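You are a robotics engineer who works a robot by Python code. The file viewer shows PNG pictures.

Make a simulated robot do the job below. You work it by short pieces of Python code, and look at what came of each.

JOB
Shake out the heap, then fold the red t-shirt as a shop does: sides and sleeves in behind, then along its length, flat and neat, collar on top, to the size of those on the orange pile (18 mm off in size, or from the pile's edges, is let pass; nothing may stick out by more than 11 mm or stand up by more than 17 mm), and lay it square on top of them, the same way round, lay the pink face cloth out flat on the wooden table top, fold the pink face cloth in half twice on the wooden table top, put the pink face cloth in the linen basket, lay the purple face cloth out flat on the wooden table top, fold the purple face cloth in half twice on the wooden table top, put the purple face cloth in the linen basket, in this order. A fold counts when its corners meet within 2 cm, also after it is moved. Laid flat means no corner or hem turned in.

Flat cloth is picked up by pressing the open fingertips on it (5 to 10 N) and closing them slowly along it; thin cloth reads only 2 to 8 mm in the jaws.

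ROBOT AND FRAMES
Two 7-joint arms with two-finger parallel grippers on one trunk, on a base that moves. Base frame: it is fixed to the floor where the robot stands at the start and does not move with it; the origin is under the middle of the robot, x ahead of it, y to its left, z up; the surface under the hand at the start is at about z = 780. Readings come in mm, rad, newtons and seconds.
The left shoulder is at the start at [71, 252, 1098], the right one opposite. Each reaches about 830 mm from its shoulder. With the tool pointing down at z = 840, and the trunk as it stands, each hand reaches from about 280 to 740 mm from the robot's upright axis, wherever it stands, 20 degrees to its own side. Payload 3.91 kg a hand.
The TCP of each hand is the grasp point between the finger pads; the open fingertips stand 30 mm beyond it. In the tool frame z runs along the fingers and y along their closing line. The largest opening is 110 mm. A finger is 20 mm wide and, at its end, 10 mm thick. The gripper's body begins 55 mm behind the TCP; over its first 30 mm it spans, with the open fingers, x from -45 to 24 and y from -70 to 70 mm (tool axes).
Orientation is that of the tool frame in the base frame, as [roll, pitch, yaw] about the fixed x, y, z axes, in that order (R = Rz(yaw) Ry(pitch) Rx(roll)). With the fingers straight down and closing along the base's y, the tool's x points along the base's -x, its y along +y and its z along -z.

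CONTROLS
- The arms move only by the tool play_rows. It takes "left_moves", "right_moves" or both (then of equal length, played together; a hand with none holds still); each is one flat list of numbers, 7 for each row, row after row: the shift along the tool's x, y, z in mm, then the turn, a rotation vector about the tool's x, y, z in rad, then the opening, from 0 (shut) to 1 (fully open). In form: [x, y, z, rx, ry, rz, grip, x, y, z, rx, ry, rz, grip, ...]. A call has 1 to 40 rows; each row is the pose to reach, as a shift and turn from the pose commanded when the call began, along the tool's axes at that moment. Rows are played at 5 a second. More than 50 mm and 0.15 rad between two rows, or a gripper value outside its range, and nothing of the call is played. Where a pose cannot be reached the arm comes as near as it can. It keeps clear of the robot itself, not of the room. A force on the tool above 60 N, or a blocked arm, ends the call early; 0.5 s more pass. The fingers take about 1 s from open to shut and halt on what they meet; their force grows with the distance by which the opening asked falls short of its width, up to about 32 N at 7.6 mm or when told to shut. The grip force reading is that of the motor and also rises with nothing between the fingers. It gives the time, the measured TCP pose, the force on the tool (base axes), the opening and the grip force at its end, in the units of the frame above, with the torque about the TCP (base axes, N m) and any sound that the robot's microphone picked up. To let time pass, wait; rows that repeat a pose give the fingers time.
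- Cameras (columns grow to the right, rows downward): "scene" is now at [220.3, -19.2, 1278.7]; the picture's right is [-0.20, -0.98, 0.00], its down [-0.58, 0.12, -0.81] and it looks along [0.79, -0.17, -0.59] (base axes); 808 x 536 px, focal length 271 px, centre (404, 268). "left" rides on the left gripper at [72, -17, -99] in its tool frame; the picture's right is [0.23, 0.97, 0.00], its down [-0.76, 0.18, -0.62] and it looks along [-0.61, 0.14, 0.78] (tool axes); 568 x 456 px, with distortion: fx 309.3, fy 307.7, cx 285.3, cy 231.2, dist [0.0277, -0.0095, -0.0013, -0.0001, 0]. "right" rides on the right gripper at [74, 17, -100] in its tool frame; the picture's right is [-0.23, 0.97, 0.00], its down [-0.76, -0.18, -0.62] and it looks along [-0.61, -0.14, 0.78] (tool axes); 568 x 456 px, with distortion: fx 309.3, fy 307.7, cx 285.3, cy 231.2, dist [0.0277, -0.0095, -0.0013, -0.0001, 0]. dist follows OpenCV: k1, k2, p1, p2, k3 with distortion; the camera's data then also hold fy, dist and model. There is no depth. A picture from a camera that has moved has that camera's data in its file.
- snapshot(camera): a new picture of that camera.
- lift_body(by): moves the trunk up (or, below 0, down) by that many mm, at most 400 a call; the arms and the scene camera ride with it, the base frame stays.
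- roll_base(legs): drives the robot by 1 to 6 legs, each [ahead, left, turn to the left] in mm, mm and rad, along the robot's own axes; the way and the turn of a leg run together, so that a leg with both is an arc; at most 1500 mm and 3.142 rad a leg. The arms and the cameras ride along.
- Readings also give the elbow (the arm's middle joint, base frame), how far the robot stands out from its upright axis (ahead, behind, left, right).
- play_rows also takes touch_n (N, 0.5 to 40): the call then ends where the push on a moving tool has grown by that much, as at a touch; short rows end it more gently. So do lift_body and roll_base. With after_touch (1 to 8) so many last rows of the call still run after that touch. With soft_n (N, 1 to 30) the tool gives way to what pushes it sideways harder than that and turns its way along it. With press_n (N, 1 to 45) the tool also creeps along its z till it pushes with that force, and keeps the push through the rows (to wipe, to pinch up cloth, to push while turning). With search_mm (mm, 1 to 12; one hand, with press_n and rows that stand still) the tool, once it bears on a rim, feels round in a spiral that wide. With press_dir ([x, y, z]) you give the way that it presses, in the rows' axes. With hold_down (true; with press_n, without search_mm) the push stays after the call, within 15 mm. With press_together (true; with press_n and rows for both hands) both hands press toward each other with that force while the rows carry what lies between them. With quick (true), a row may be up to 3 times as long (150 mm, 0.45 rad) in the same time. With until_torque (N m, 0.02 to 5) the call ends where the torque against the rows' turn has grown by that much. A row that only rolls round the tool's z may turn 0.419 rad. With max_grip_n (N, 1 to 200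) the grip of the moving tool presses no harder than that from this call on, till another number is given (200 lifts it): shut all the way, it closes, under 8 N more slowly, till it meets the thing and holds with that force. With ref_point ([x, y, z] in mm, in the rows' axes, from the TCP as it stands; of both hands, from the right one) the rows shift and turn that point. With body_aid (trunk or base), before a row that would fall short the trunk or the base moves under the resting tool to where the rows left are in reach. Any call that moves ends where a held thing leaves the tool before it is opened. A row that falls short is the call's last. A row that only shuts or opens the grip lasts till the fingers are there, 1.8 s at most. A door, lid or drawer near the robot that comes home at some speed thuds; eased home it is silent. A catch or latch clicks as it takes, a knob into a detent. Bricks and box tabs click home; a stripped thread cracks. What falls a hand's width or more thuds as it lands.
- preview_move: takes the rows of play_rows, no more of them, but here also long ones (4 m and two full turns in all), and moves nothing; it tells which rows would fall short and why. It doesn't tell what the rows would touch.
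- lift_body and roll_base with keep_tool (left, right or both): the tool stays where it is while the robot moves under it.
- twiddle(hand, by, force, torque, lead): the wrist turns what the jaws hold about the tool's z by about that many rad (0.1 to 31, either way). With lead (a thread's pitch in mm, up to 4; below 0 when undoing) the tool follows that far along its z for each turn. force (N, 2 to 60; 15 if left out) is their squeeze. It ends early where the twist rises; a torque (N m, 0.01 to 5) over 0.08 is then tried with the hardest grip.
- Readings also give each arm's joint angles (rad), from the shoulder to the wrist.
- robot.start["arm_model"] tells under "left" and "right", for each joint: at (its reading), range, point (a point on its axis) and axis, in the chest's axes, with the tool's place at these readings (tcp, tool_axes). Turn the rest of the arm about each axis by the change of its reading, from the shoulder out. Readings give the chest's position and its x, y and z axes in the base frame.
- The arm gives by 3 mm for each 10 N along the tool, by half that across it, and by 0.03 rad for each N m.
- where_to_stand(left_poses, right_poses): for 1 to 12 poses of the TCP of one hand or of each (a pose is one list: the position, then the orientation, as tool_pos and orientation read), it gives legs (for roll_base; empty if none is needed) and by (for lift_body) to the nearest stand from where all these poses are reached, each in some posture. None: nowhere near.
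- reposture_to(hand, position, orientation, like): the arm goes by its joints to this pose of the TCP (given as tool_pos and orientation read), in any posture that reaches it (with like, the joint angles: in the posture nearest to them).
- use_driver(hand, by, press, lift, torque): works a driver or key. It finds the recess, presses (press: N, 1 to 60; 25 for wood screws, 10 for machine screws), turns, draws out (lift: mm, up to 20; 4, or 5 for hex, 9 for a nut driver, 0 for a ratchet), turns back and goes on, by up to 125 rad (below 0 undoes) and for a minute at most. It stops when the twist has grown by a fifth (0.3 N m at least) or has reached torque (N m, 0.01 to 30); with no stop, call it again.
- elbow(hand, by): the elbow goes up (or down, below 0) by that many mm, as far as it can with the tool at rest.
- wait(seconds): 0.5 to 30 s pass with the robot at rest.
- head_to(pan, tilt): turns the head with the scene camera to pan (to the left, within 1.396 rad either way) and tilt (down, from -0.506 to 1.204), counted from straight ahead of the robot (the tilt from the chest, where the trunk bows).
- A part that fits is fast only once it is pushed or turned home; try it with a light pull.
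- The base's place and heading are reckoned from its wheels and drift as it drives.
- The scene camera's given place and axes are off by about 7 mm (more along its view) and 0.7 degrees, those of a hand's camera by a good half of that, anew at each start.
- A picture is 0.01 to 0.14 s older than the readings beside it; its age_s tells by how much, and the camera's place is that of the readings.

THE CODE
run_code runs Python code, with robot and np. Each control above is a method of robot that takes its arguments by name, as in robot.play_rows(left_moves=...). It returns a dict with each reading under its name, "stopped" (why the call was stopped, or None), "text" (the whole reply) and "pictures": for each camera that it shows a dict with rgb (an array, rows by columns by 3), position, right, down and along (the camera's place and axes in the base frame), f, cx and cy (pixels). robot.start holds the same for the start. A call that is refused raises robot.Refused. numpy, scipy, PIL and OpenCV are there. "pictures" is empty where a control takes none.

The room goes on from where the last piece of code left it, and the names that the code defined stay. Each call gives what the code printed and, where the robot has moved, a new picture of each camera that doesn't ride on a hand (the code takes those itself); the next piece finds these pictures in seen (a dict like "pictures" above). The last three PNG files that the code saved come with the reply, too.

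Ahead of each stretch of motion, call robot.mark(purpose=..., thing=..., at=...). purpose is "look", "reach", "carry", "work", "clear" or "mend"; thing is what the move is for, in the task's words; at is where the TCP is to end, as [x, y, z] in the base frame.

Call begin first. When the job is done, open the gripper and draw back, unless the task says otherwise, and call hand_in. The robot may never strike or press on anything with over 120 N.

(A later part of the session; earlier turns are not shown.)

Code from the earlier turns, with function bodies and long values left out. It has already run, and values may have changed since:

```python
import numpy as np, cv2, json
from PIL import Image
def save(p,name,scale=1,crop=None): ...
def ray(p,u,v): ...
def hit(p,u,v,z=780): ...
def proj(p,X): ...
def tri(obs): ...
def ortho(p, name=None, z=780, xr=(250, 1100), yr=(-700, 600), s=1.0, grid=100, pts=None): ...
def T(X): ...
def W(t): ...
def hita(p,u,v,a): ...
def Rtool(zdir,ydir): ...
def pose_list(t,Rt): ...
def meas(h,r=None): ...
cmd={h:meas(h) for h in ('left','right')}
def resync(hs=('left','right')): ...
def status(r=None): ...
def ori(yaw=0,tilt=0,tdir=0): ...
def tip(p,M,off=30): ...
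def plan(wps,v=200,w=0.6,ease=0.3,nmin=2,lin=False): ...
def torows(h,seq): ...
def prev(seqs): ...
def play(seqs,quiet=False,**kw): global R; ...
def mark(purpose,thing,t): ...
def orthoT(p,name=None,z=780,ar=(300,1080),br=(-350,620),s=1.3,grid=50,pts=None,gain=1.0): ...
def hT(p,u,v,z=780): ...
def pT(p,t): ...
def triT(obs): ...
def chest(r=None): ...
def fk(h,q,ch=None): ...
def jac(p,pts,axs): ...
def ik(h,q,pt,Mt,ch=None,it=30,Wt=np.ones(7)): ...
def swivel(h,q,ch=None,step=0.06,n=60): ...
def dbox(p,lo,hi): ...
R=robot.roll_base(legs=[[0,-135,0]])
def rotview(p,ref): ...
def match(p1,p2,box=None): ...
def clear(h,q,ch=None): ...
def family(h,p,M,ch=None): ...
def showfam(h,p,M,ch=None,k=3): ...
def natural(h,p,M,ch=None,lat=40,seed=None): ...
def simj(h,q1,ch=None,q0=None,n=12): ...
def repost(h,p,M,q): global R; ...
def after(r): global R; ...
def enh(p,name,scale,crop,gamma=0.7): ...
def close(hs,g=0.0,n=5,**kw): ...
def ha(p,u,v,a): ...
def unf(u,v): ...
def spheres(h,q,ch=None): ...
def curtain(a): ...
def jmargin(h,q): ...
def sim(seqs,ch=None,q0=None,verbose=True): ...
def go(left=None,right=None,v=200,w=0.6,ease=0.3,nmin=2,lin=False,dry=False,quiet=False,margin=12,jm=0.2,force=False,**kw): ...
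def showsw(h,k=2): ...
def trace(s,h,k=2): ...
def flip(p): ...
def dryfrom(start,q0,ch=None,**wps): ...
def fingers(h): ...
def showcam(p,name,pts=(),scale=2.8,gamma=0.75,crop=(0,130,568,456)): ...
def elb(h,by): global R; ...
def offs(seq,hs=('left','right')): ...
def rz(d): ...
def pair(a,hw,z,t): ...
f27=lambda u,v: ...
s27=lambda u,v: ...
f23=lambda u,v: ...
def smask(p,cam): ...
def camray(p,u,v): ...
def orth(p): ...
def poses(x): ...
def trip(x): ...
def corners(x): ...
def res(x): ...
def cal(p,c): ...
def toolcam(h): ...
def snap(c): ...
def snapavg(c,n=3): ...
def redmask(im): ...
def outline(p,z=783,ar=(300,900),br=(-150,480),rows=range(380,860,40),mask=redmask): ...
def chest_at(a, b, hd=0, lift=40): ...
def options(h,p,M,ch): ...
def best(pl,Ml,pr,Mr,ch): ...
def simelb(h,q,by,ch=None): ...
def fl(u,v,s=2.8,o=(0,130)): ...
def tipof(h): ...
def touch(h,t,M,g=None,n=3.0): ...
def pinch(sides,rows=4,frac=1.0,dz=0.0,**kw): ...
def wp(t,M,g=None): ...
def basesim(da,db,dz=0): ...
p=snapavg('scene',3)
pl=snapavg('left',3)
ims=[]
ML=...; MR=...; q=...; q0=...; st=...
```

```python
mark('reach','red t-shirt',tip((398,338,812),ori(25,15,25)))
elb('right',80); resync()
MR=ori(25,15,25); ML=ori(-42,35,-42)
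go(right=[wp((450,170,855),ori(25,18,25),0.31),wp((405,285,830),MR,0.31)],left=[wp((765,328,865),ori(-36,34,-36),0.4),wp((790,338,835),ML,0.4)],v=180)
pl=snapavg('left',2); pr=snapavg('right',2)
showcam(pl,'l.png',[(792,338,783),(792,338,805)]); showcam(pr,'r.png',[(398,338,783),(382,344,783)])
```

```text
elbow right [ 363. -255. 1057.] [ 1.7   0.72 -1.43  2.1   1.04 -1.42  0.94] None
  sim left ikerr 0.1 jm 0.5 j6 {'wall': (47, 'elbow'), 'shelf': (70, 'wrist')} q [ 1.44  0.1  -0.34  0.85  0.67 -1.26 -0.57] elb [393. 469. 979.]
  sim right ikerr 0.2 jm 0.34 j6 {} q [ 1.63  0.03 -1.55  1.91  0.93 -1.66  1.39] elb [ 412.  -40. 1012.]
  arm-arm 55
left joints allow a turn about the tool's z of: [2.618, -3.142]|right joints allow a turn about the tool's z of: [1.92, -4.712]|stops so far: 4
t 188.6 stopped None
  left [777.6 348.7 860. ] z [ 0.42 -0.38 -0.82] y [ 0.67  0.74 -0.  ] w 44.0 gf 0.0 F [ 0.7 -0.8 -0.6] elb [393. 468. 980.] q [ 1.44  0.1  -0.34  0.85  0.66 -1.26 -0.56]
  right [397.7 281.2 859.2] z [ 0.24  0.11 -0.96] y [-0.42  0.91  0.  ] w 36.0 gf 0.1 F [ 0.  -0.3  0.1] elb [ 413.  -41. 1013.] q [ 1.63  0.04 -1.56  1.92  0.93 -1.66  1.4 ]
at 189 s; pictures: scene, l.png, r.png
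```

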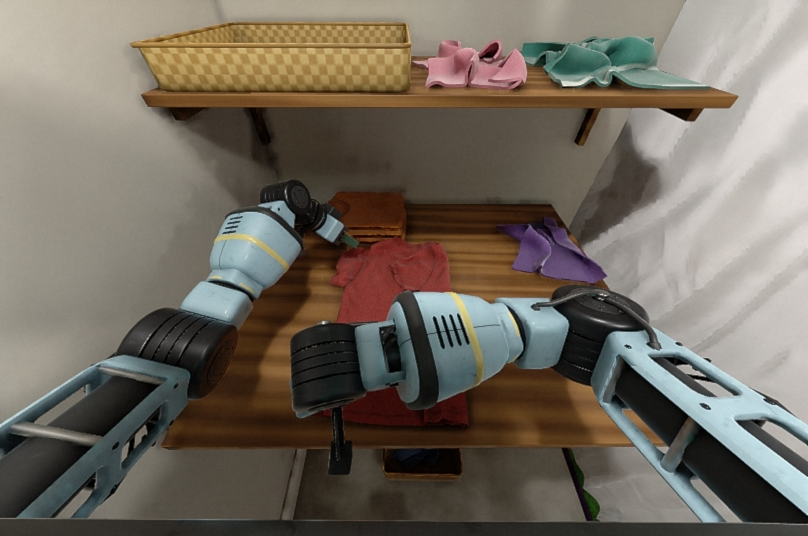

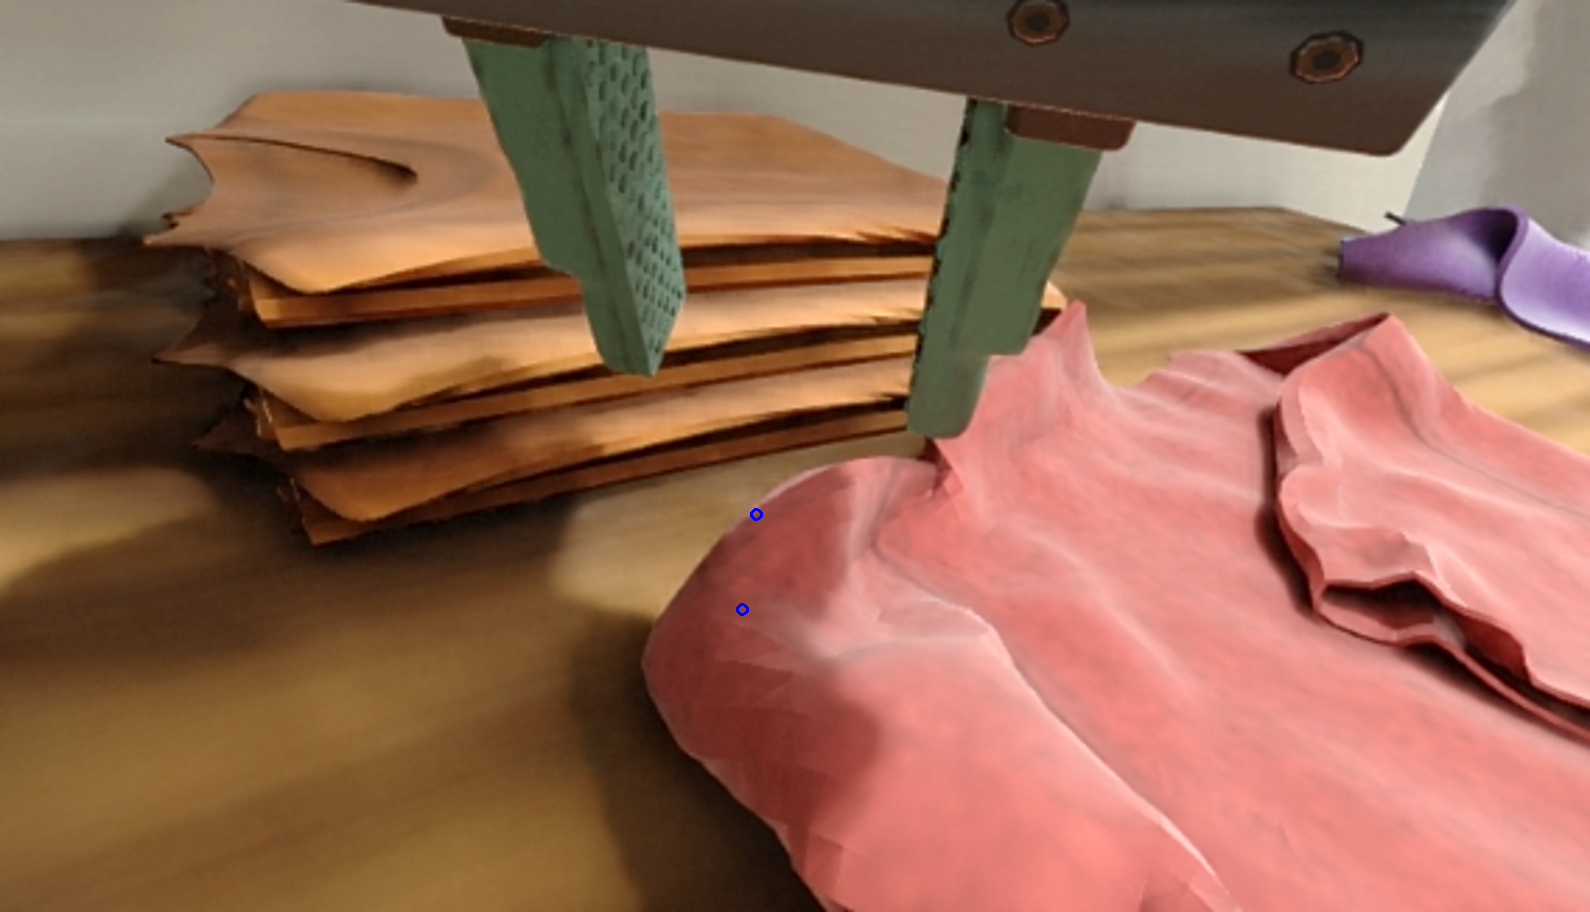

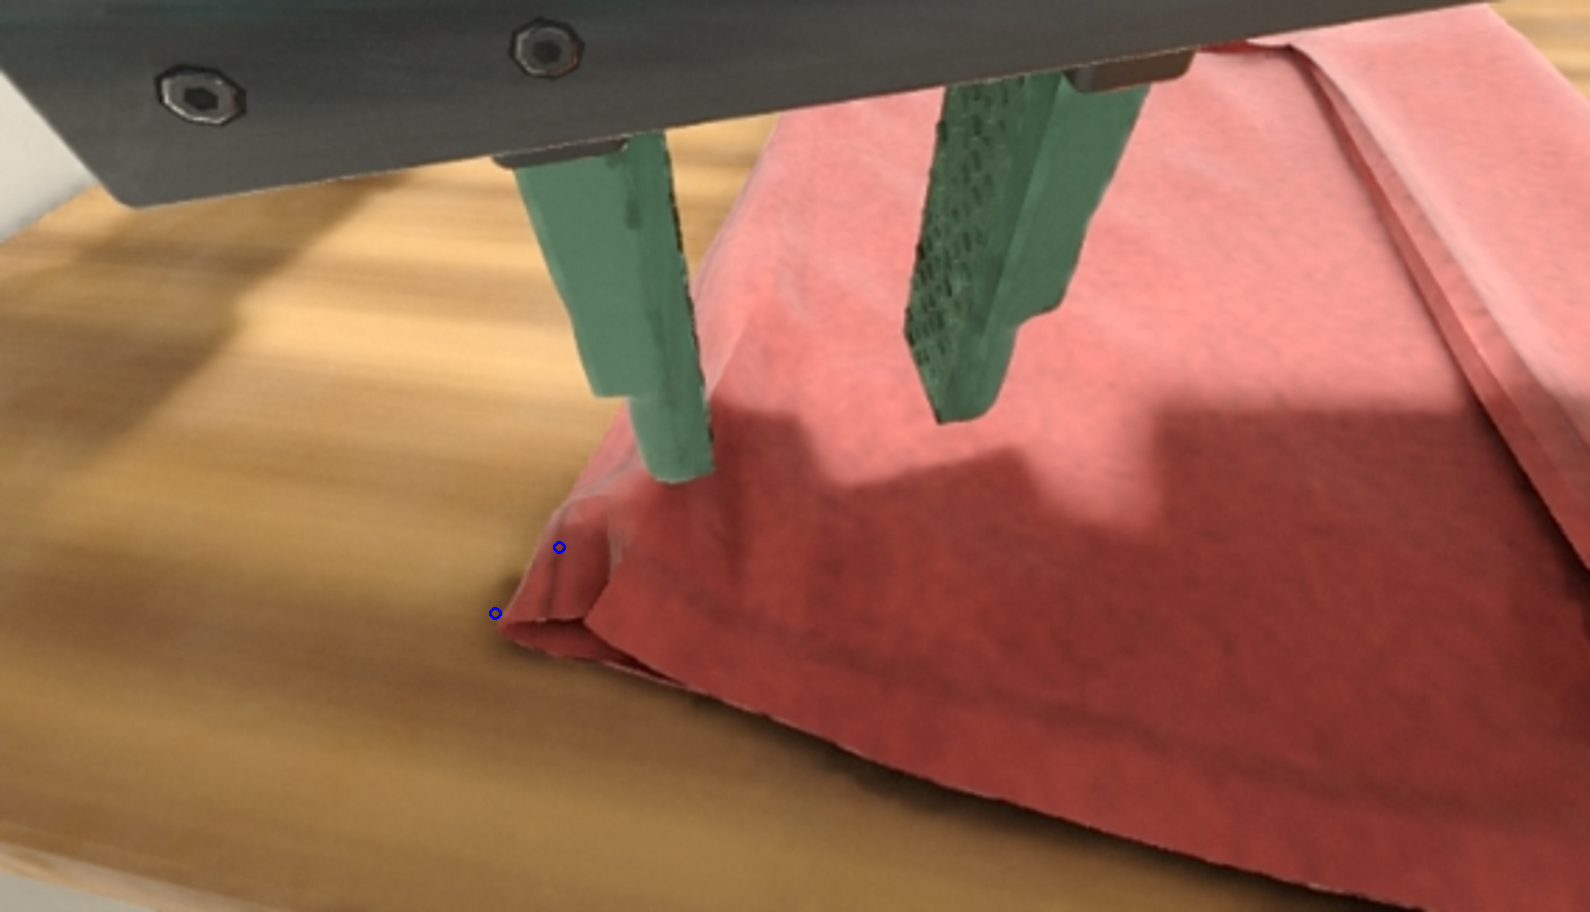

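```python
mark('reach','red t-shirt',tip((792,338,786),ML))
go(left=[wp((792,338,800),ML,0.4)],v=90,quiet=True)
touch('left',(792,338,778),ML,n=4)
pinch({'left':-1},rows=5)
pl=snapavg('left',2); showcam(pl,'l.png')
q0={h:np.array(R[h+'_joint angles']) for h in ('left','right')}
for el_ in (0,10,16):
    q1=dict(q0)
    if el_: q1['left']=simelb('left',q0['left'],el_)
    print(el_,fk('left',q1['left'])[2][3].round())
    st,q=dryfrom(dict(cmd),q1,right=[wp((398,338,812),MR,0.31),wp((398,338,783),MR,0.31)],left=[(None,),(None,)])
```

```text
left joints allow a turn about the tool's z of: [2.443, -3.665]|stops so far: 4
left joints allow a turn about the tool's z of: [2.443, -4.014]|stops so far: 4|stopped in row 5 (left hand): the force on the tool changed by as much as was asked; the commanded pose now lies on the row's line, as far along as the tool got
left touch at [792.04 337.65 789.83] F [ 0.8 -0.8  0.6] True
left joints allow a turn about the tool's z of: [2.618, -2.618]|stops so far: 4
t 192.5 stopped None
  left [765.5 334.4 814.6] z [ 0.43 -0.39 -0.82] y [ 0.67  0.74 -0.  ] w 2.8 gf 8.0 F [ 1.2 -0.1  1.5] elb [380. 460. 957.] q [ 1.36  0.08 -0.35  0.85  0.65 -1.18 -0.57]
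  right [397.7 281.1 859.4] z [ 0.24  0.11 -0.96] y [-0.42  0.91  0.  ] w 36.0 gf 0.0 F [ 0.2 -0.3  0.2] elb [ 412.  -41. 1012.] q [ 1.63  0.04 -1.55  1.92  0.93 -1.66  1.39]
0 [380. 461. 957.]
  sim right ikerr 0.0 jm 0.28 j2 {} q [ 1.57 -0.12 -1.63  1.69  0.86 -1.57  1.38] elb [396.   9. 993.]
  sim left ikerr 0.0 jm 0.48 j2 {'wall': (60, 'elbow'), 'table': (50, 'cam')} q [ 1.37  0.08 -0.35  0.84  0.64 -1.18 -0.57] elb [381. 460. 958.]
  arm-arm -3
--
10 [384. 480. 966.]
  sim right ikerr 0.0 jm 0.28 j2 {} q [ 1.57 -0.12 -1.63  1.69  0.86 -1.57  1.38] elb [396.   9. 993.]
  sim left ikerr 0.0 jm 0.55 j2 {'wall': (41, 'elbow'), 'table': (50, 'cam')} q [ 1.4   0.15 -0.55  0.84  0.8  -1.12 -0.5 ] elb [385. 479. 967.]
  arm-arm 18
--
16 [386. 489. 972.]
  sim right ikerr 0.0 jm 0.28 j2 {} q [ 1.57 -0.12 -1.63  1.69  0.86 -1.57  1.38] elb [396.   9. 993.]
  sim left ikerr 0.0 jm 0.59 j2 {'wall': (32, 'elbow'), 'table': (50, 'cam')} q [ 1.42  0.18 -0.65  0.84  0.88 -1.09 -0.47] elb [387. 488. 973.]
  arm-arm 28
--
at 192 s; pictures: scene, l.png
```

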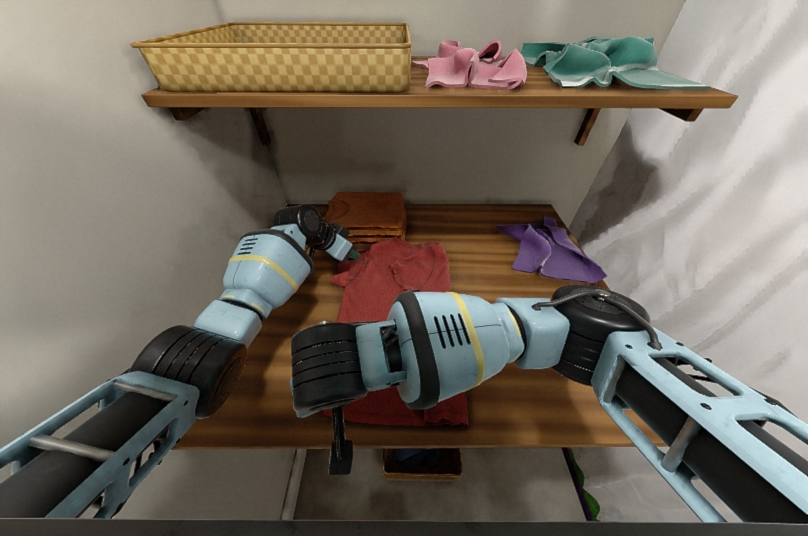

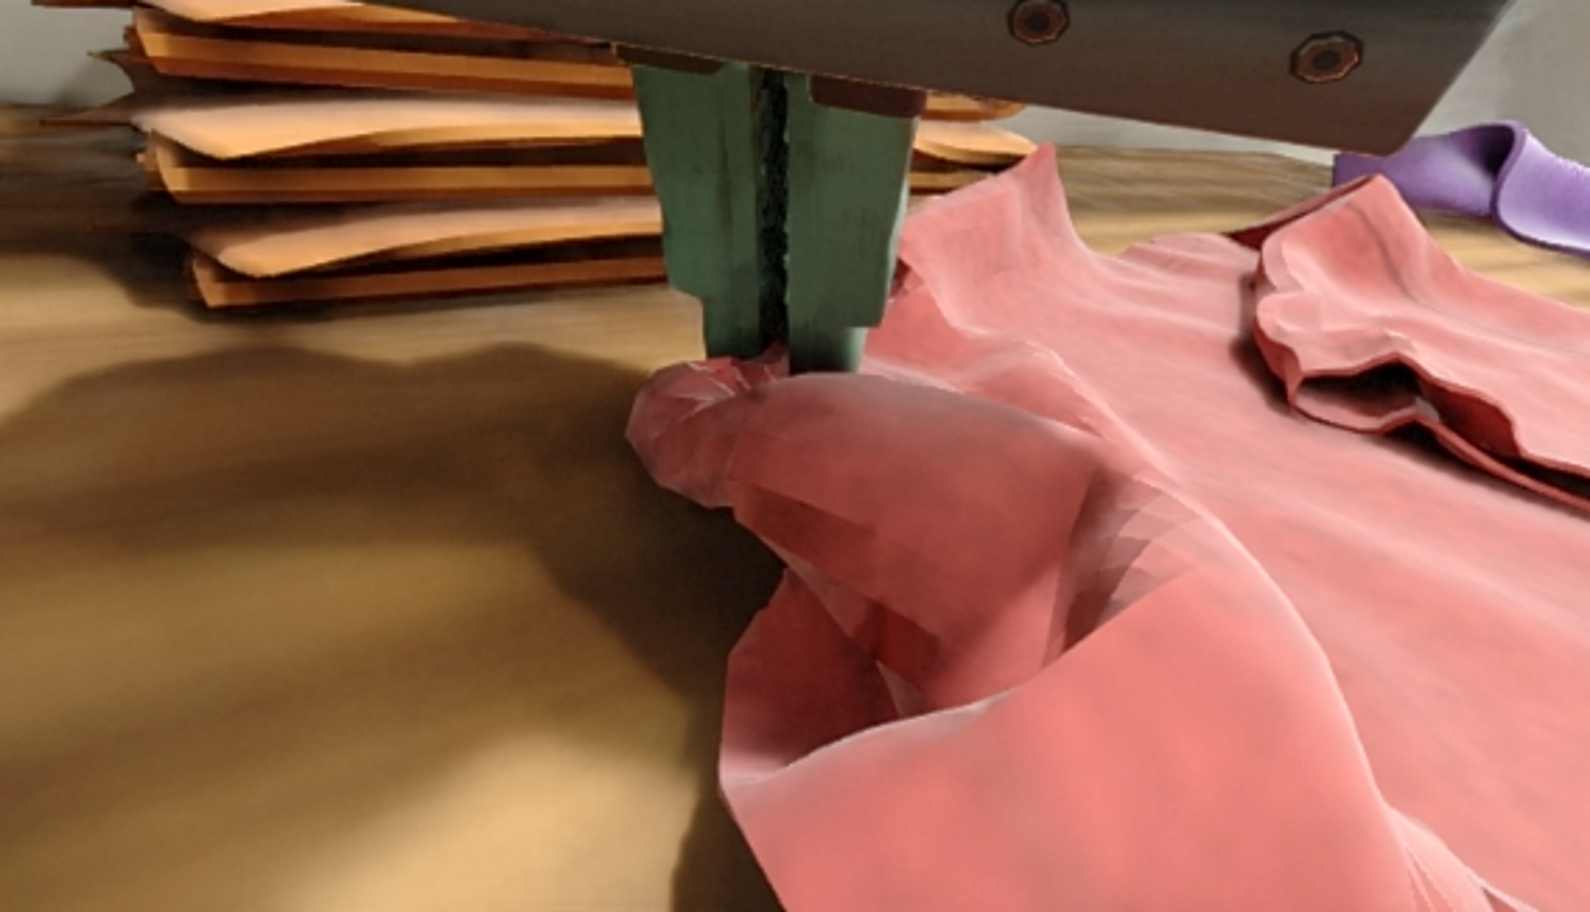

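```python
mark('reach','red t-shirt',tip((398,338,784),MR))
elb('left',13)
go(right=[wp((399,330,818),MR,0.31),wp((398,338,794),MR,0.31)],v=110)
touch('right',(398,338,776),MR,n=4)
pinch({'right':-1},rows=4)
pr=snapavg('right',2); showcam(pr,'r.png'); print(tipof('left'),tipof('right'))
```

```text
elbow left [384. 478. 966.] [ 1.4   0.14 -0.53  0.84  0.79 -1.12 -0.51] None
  sim right ikerr 0.2 jm 0.28 j2 {} q [ 1.58 -0.12 -1.62  1.71  0.87 -1.59  1.38] elb [398.  10. 999.]
right joints allow a turn about the tool's z of: [2.094, -3.665]|stops so far: 4
t 194.7 stopped None
  left [765.1 333.5 814.6] z [ 0.42 -0.39 -0.82] y [ 0.67  0.74 -0.  ] w 2.8 gf 7.8 F [ 0.7 -0.7  0.2] elb [384. 478. 966.] q [ 1.4   0.14 -0.53  0.84  0.79 -1.12 -0.51]
  right [390.8 334.6 824.1] z [ 0.24  0.11 -0.96] y [-0.42  0.91  0.  ] w 36.0 gf 0.1 F [ 0.1 -0.1  0. ] elb [396.   9. 996.] q [ 1.57 -0.12 -1.61  1.71  0.86 -1.6   1.38]
right joints allow a turn about the tool's z of: [2.094, -3.491]|stops so far: 4|stopped in row 4 (right hand): the force on the tool changed by as much as was asked; the commanded pose now lies on the row's line, as far along as the tool got
right touch at [397.76 338.25 786.32] F [-0.  -0.2  1.4] True
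right joints allow a turn about the tool's z of: [2.269, -4.014]|stops so far: 4
t 197.1 stopped None
  left [764.9 333.4 814.8] z [ 0.42 -0.39 -0.82] y [ 0.67  0.74 -0.  ] w 2.8 gf 7.7 F [ 0.5 -0.9 -0.5] elb [384. 478. 966.] q [ 1.4   0.14 -0.53  0.84  0.79 -1.12 -0.51]
  right [397.3 320.7 815.5] z [ 0.24  0.11 -0.96] y [-0.42  0.91  0.  ] w 4.0 gf 7.0 F [-0.3  0.5  2. ] elb [398.  -6. 991.] q [ 1.56 -0.07 -1.61  1.74  0.84 -1.58  1.36]
[778.33 322.41 789.83] [404.33 324.16 786.32]
at 197 s; pictures: scene, r.png
```

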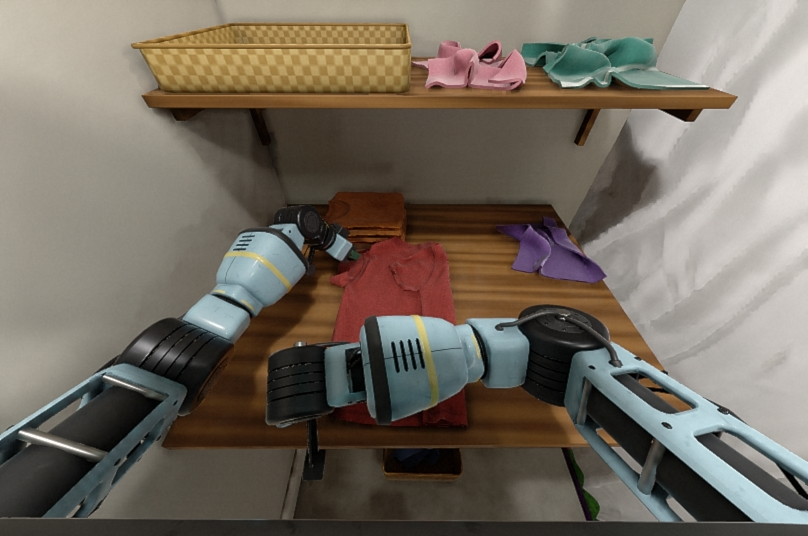

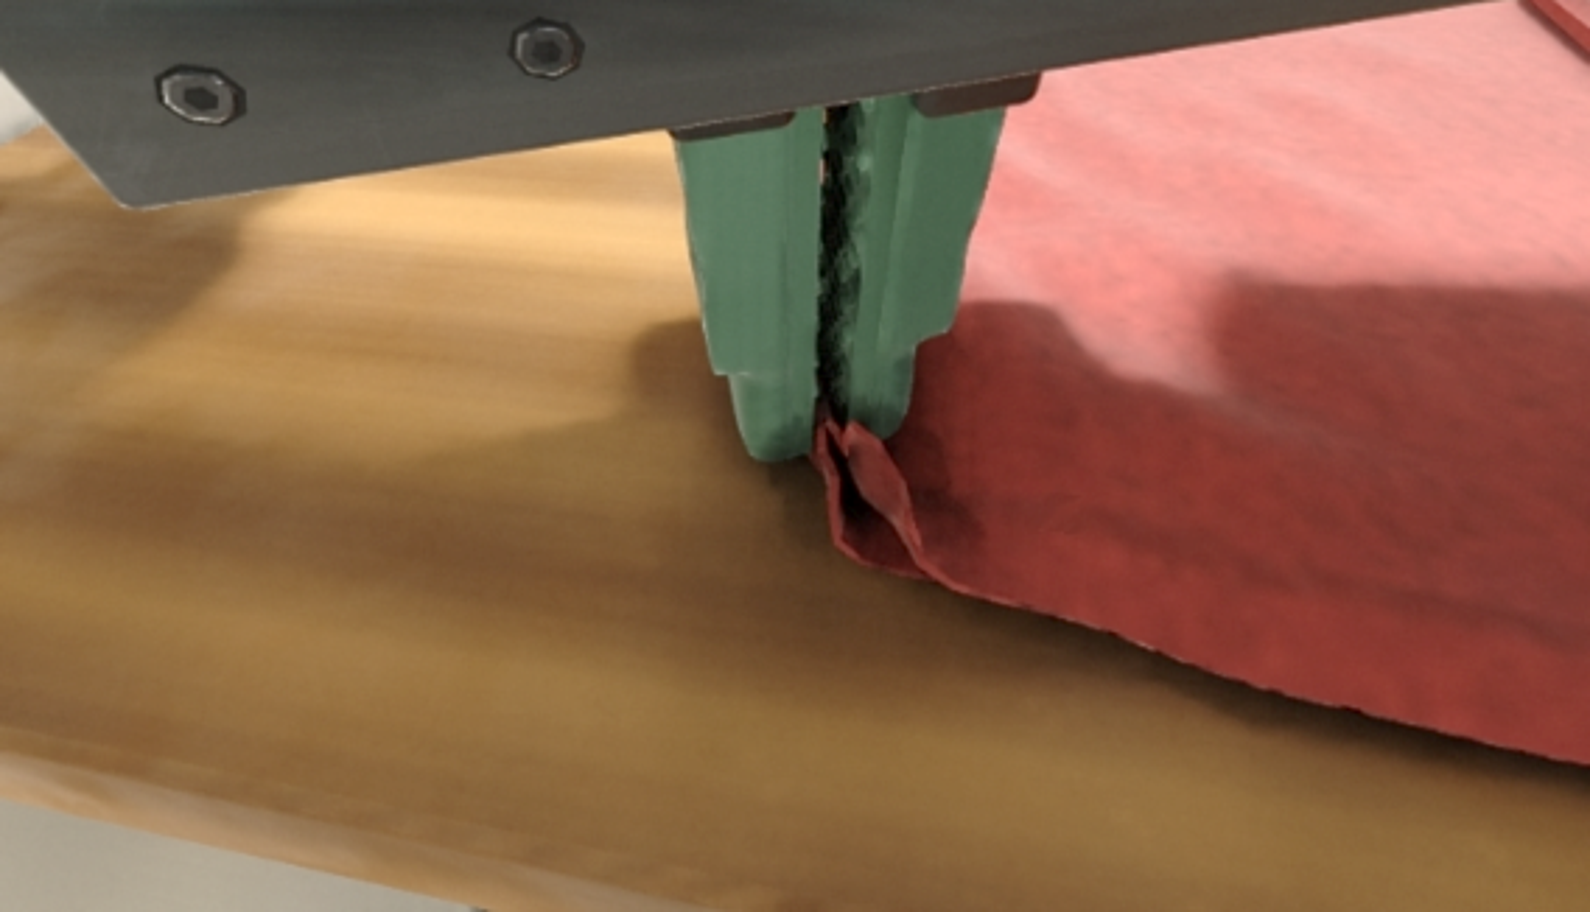

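```python
mark('work','red t-shirt',(398,215,850))
s=go(right=[wp((404,312,822),ori(22,16,38)),wp((400,268,842),ori(12,19,60)),wp((397,222,826),ori(5,22,75))],
     left=[wp((780,314,832),ori(-34,37,-38)),wp((782,264,856),ori(-10,40,-28)),wp((782,216,838),ori(16,42,-20))],v=90,dry=True)
```

```text
sim left ikerr 0.1 jm 0.29 j2 {'wall': (39, 'elbow'), 'table': (57, 'cam')} q [ 1.32 -0.11 -0.46  1.03  0.2  -1.11  0.75] elb [369. 395. 947.]
  sim right ikerr 0.1 jm 0.34 j2 {} q [ 1.42  0.39 -1.36  2.15  0.95 -1.46  1.54] elb [ 370. -159.  966.]
  arm-arm 37
11 rows: every row is in reach
at 197 s; pictures: scene
```

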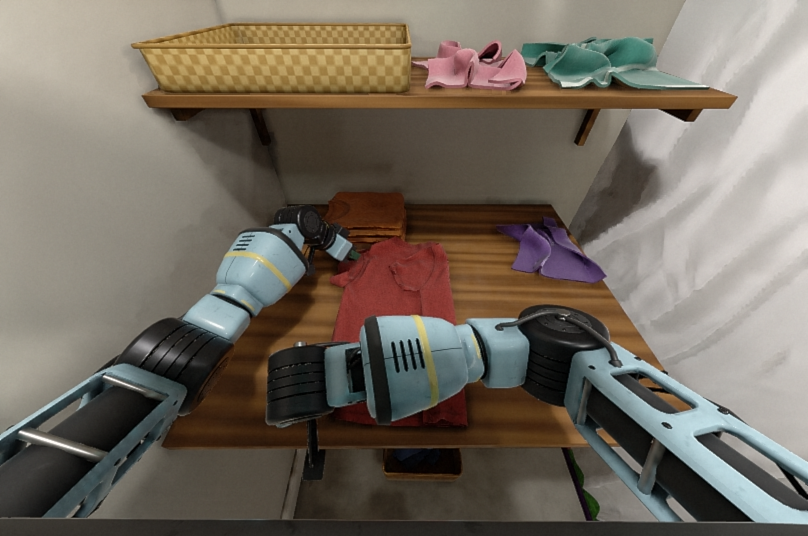

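```python
play(s)
p=snapavg('scene',3); pl=snapavg('left',2); pr=snapavg('right',2)
orthoT(p,'ortho.png',785,(320,900),(0,450),2,50,gain=1.5); showcam(pl,'l.png'); showcam(pr,'r.png')
```

```text
left joints allow a turn about the tool's z of: [4.538, -1.222]|right joints allow a turn about the tool's z of: [2.094, -6.109]|stops so far: 4
t 199.7 stopped None
  left [762.2 223.  860.2] z [ 0.63 -0.23 -0.74] y [-0.14  0.91 -0.4 ] w 2.8 gf 7.2 F [ 0.4 -1.  -0.4] elb [367. 394. 945.] q [ 1.31 -0.11 -0.45  1.04  0.19 -1.12  0.75]
  right [394.2 210.9 853.4] z [ 0.1   0.37 -0.92] y [-0.11  0.93  0.36] w 4.0 gf 6.9 F [ 0.5 -0.   0.2] elb [ 368. -161.  964.] q [ 1.42  0.4  -1.36  2.16  0.94 -1.46  1.54]
at 200 s; pictures: scene, ortho.png, l.png, r.png
```

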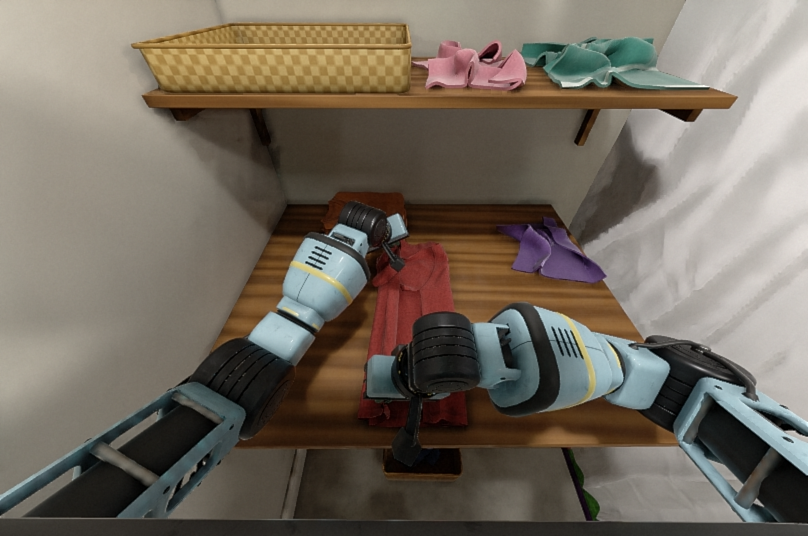

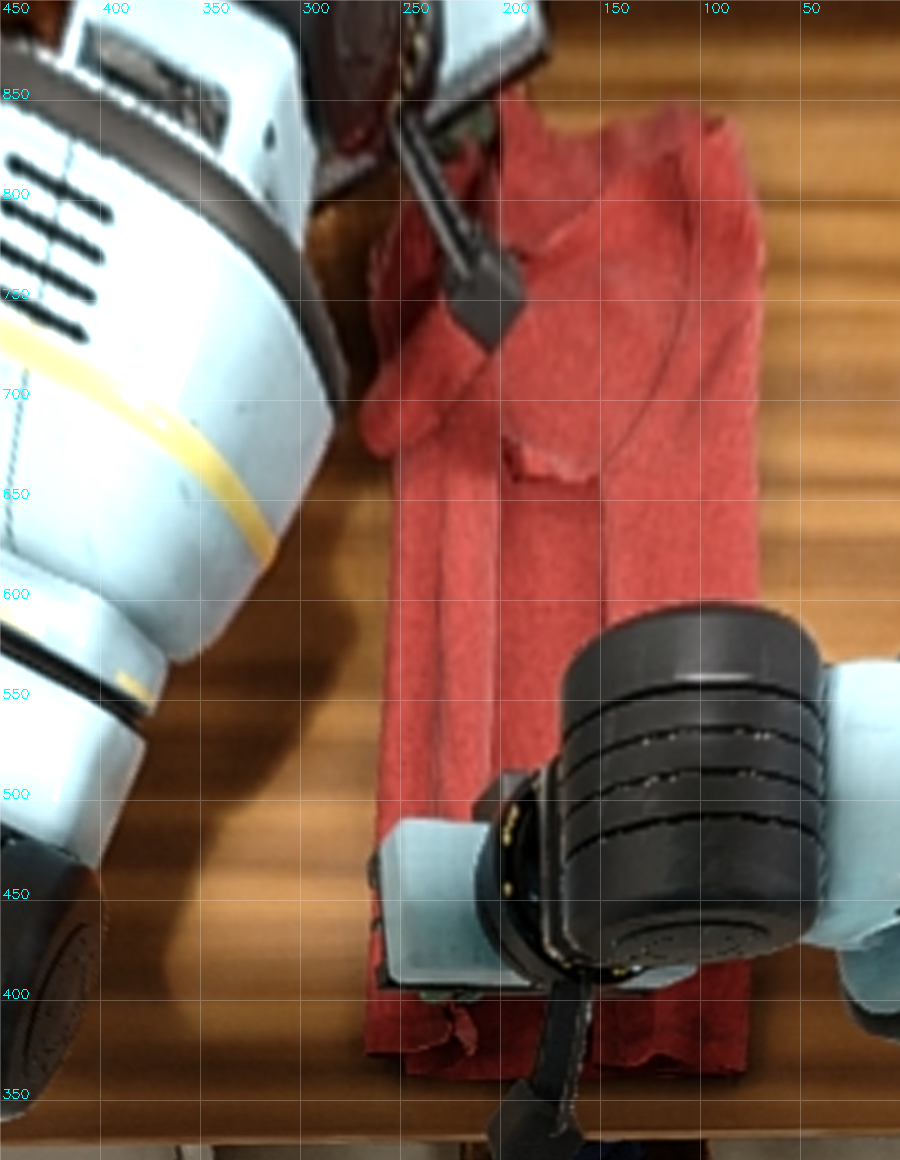

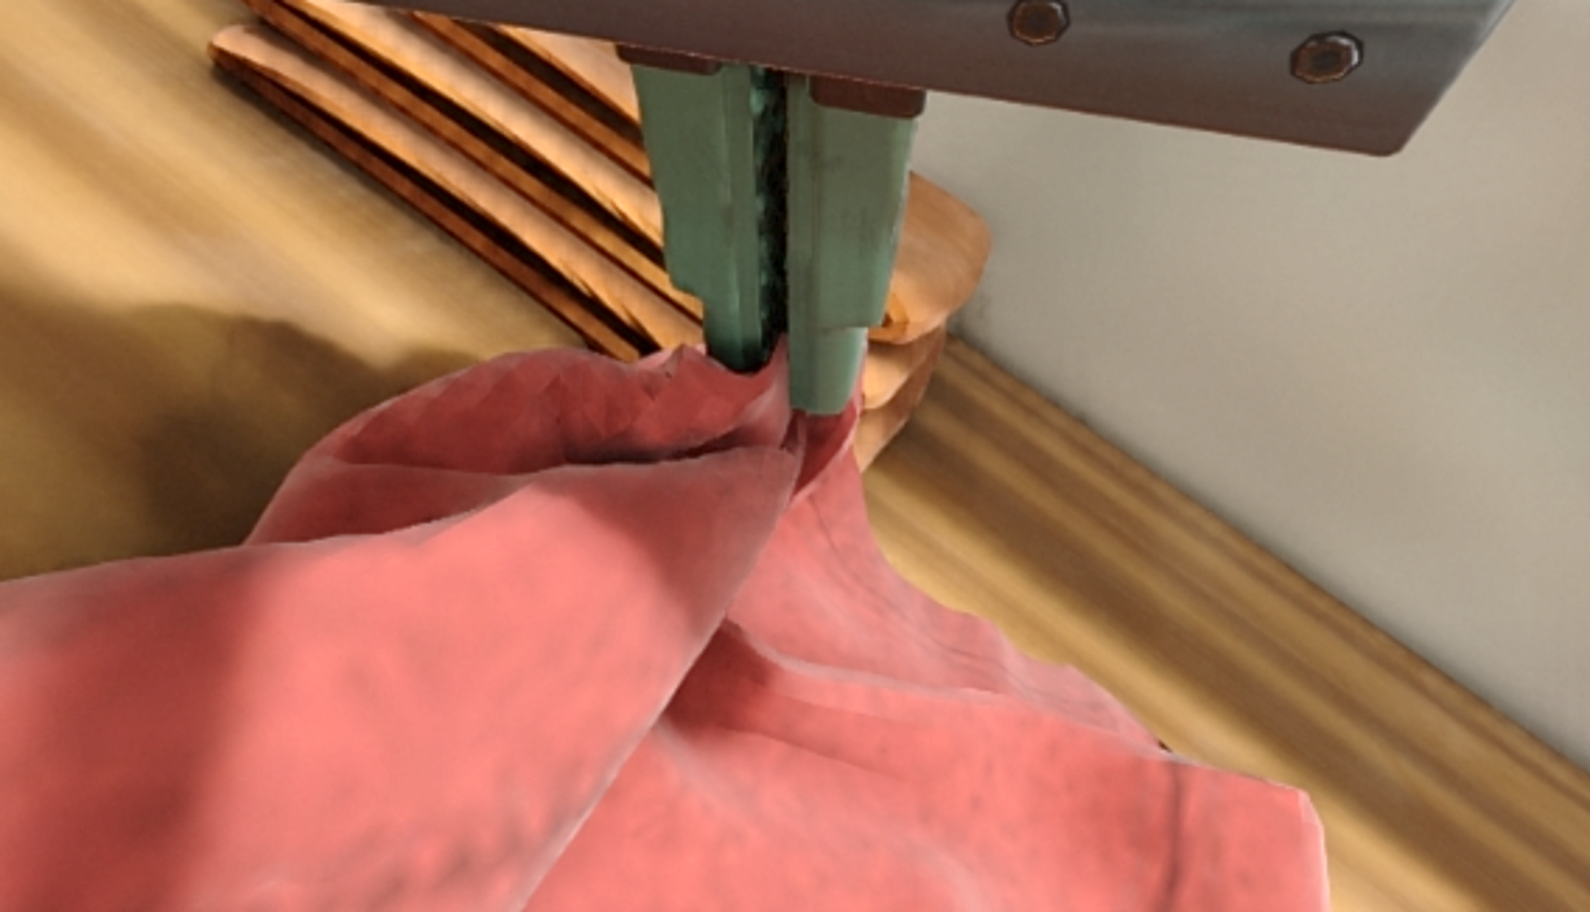

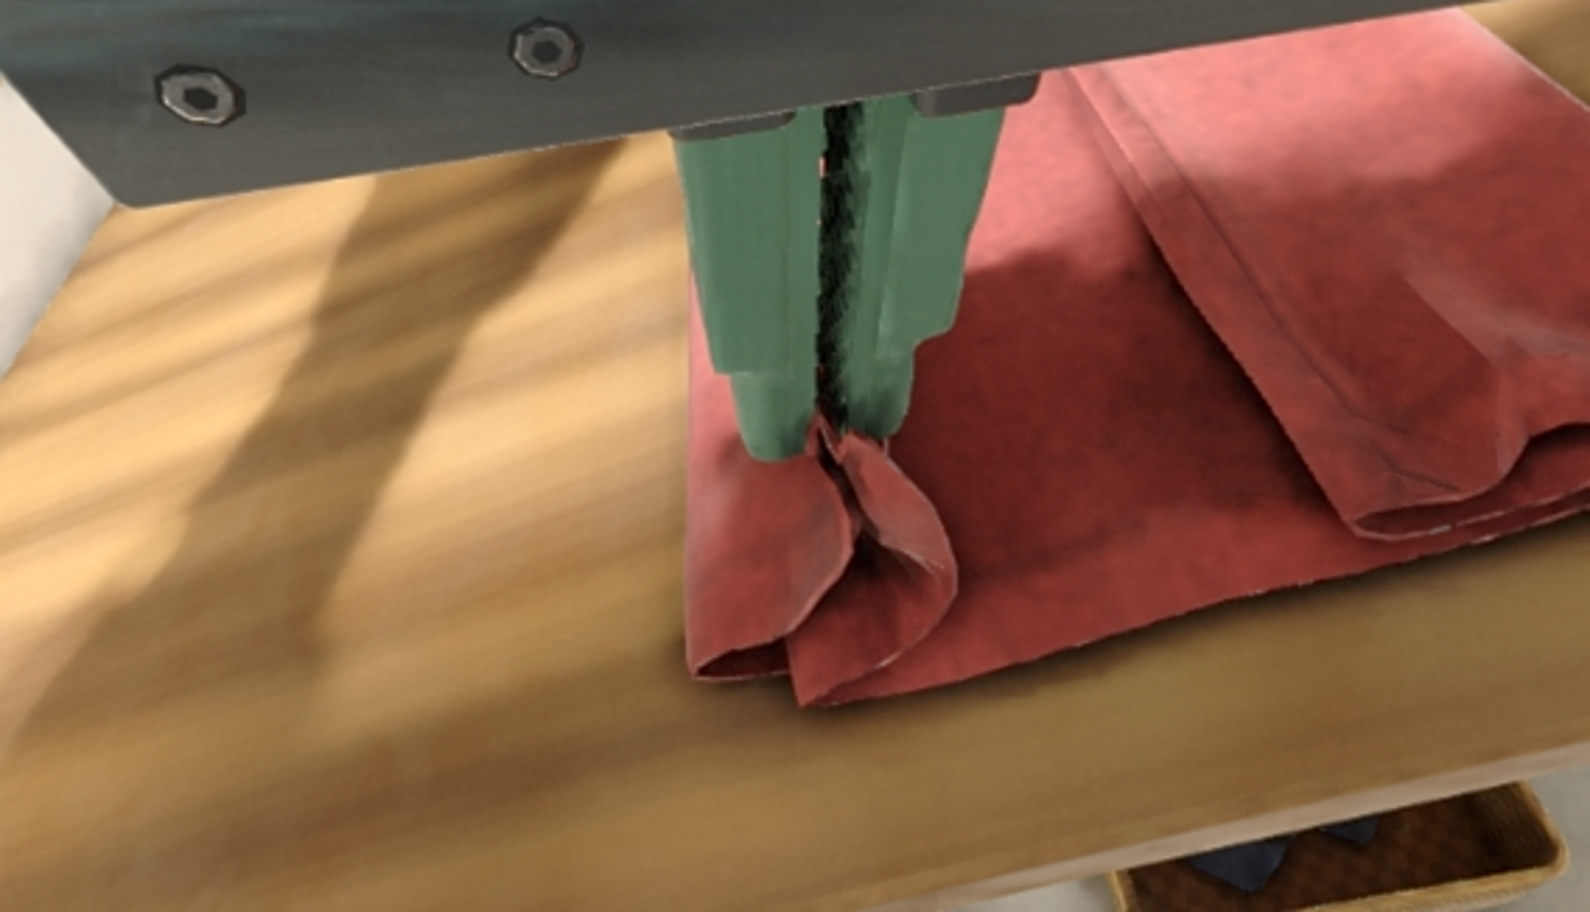

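```python
mark('work','red t-shirt',(394,185,826))
go(right=[wp((395,204,812),ori(2,25,80)),wp((395,197,798),ori(0,27,82))],
   left=[wp((782,203,826),ori(20,42,-17)),wp((782,195,812),ori(25,42,-15))],v=60)
p=snapavg('scene',3); pl=snapavg('left',2); pr=snapavg('right',2)
orthoT(p,'ortho.png',785,(320,900),(0,450),2,50,gain=1.5); showcam(pl,'l.png',crop=(0,130,568,456)); showcam(pr,'r.png')
```

```text
sim left ikerr 0.2 jm 0.21 j2 {'table': (71, 'body')} q [ 1.31 -0.19 -0.46  0.91  0.06 -1.04  0.95] elb [364. 369. 949.]
  sim right ikerr 0.1 jm 0.43 j4 {'table': (68, 'body')} q [ 1.31  0.54 -1.33  2.17  0.94 -1.3   1.51] elb [ 336. -204.  949.]
  arm-arm 60
left joints allow a turn about the tool's z of: [4.712, -0.873]|right joints allow a turn about the tool's z of: [2.269, -5.934]|stops so far: 4
t 201.3 stopped None
  left [761.9 199.7 835.4] z [ 0.65 -0.18 -0.74] y [-0.26  0.86 -0.44] w 2.8 gf 7.8 F [ 0.3 -1.1 -0.3] elb [363. 369. 948.] q [ 1.31 -0.19 -0.45  0.92  0.06 -1.04  0.94]
  right [393.9 182.9 824.1] z [ 0.07  0.45 -0.89] y [-0.02  0.89  0.45] w 4.0 gf 7.3 F [0.5 0.1 0.4] elb [ 336. -206.  951.] q [ 1.32  0.54 -1.34  2.17  0.94 -1.29  1.51]
at 201 s; pictures: scene, ortho.png, l.png, r.png
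```

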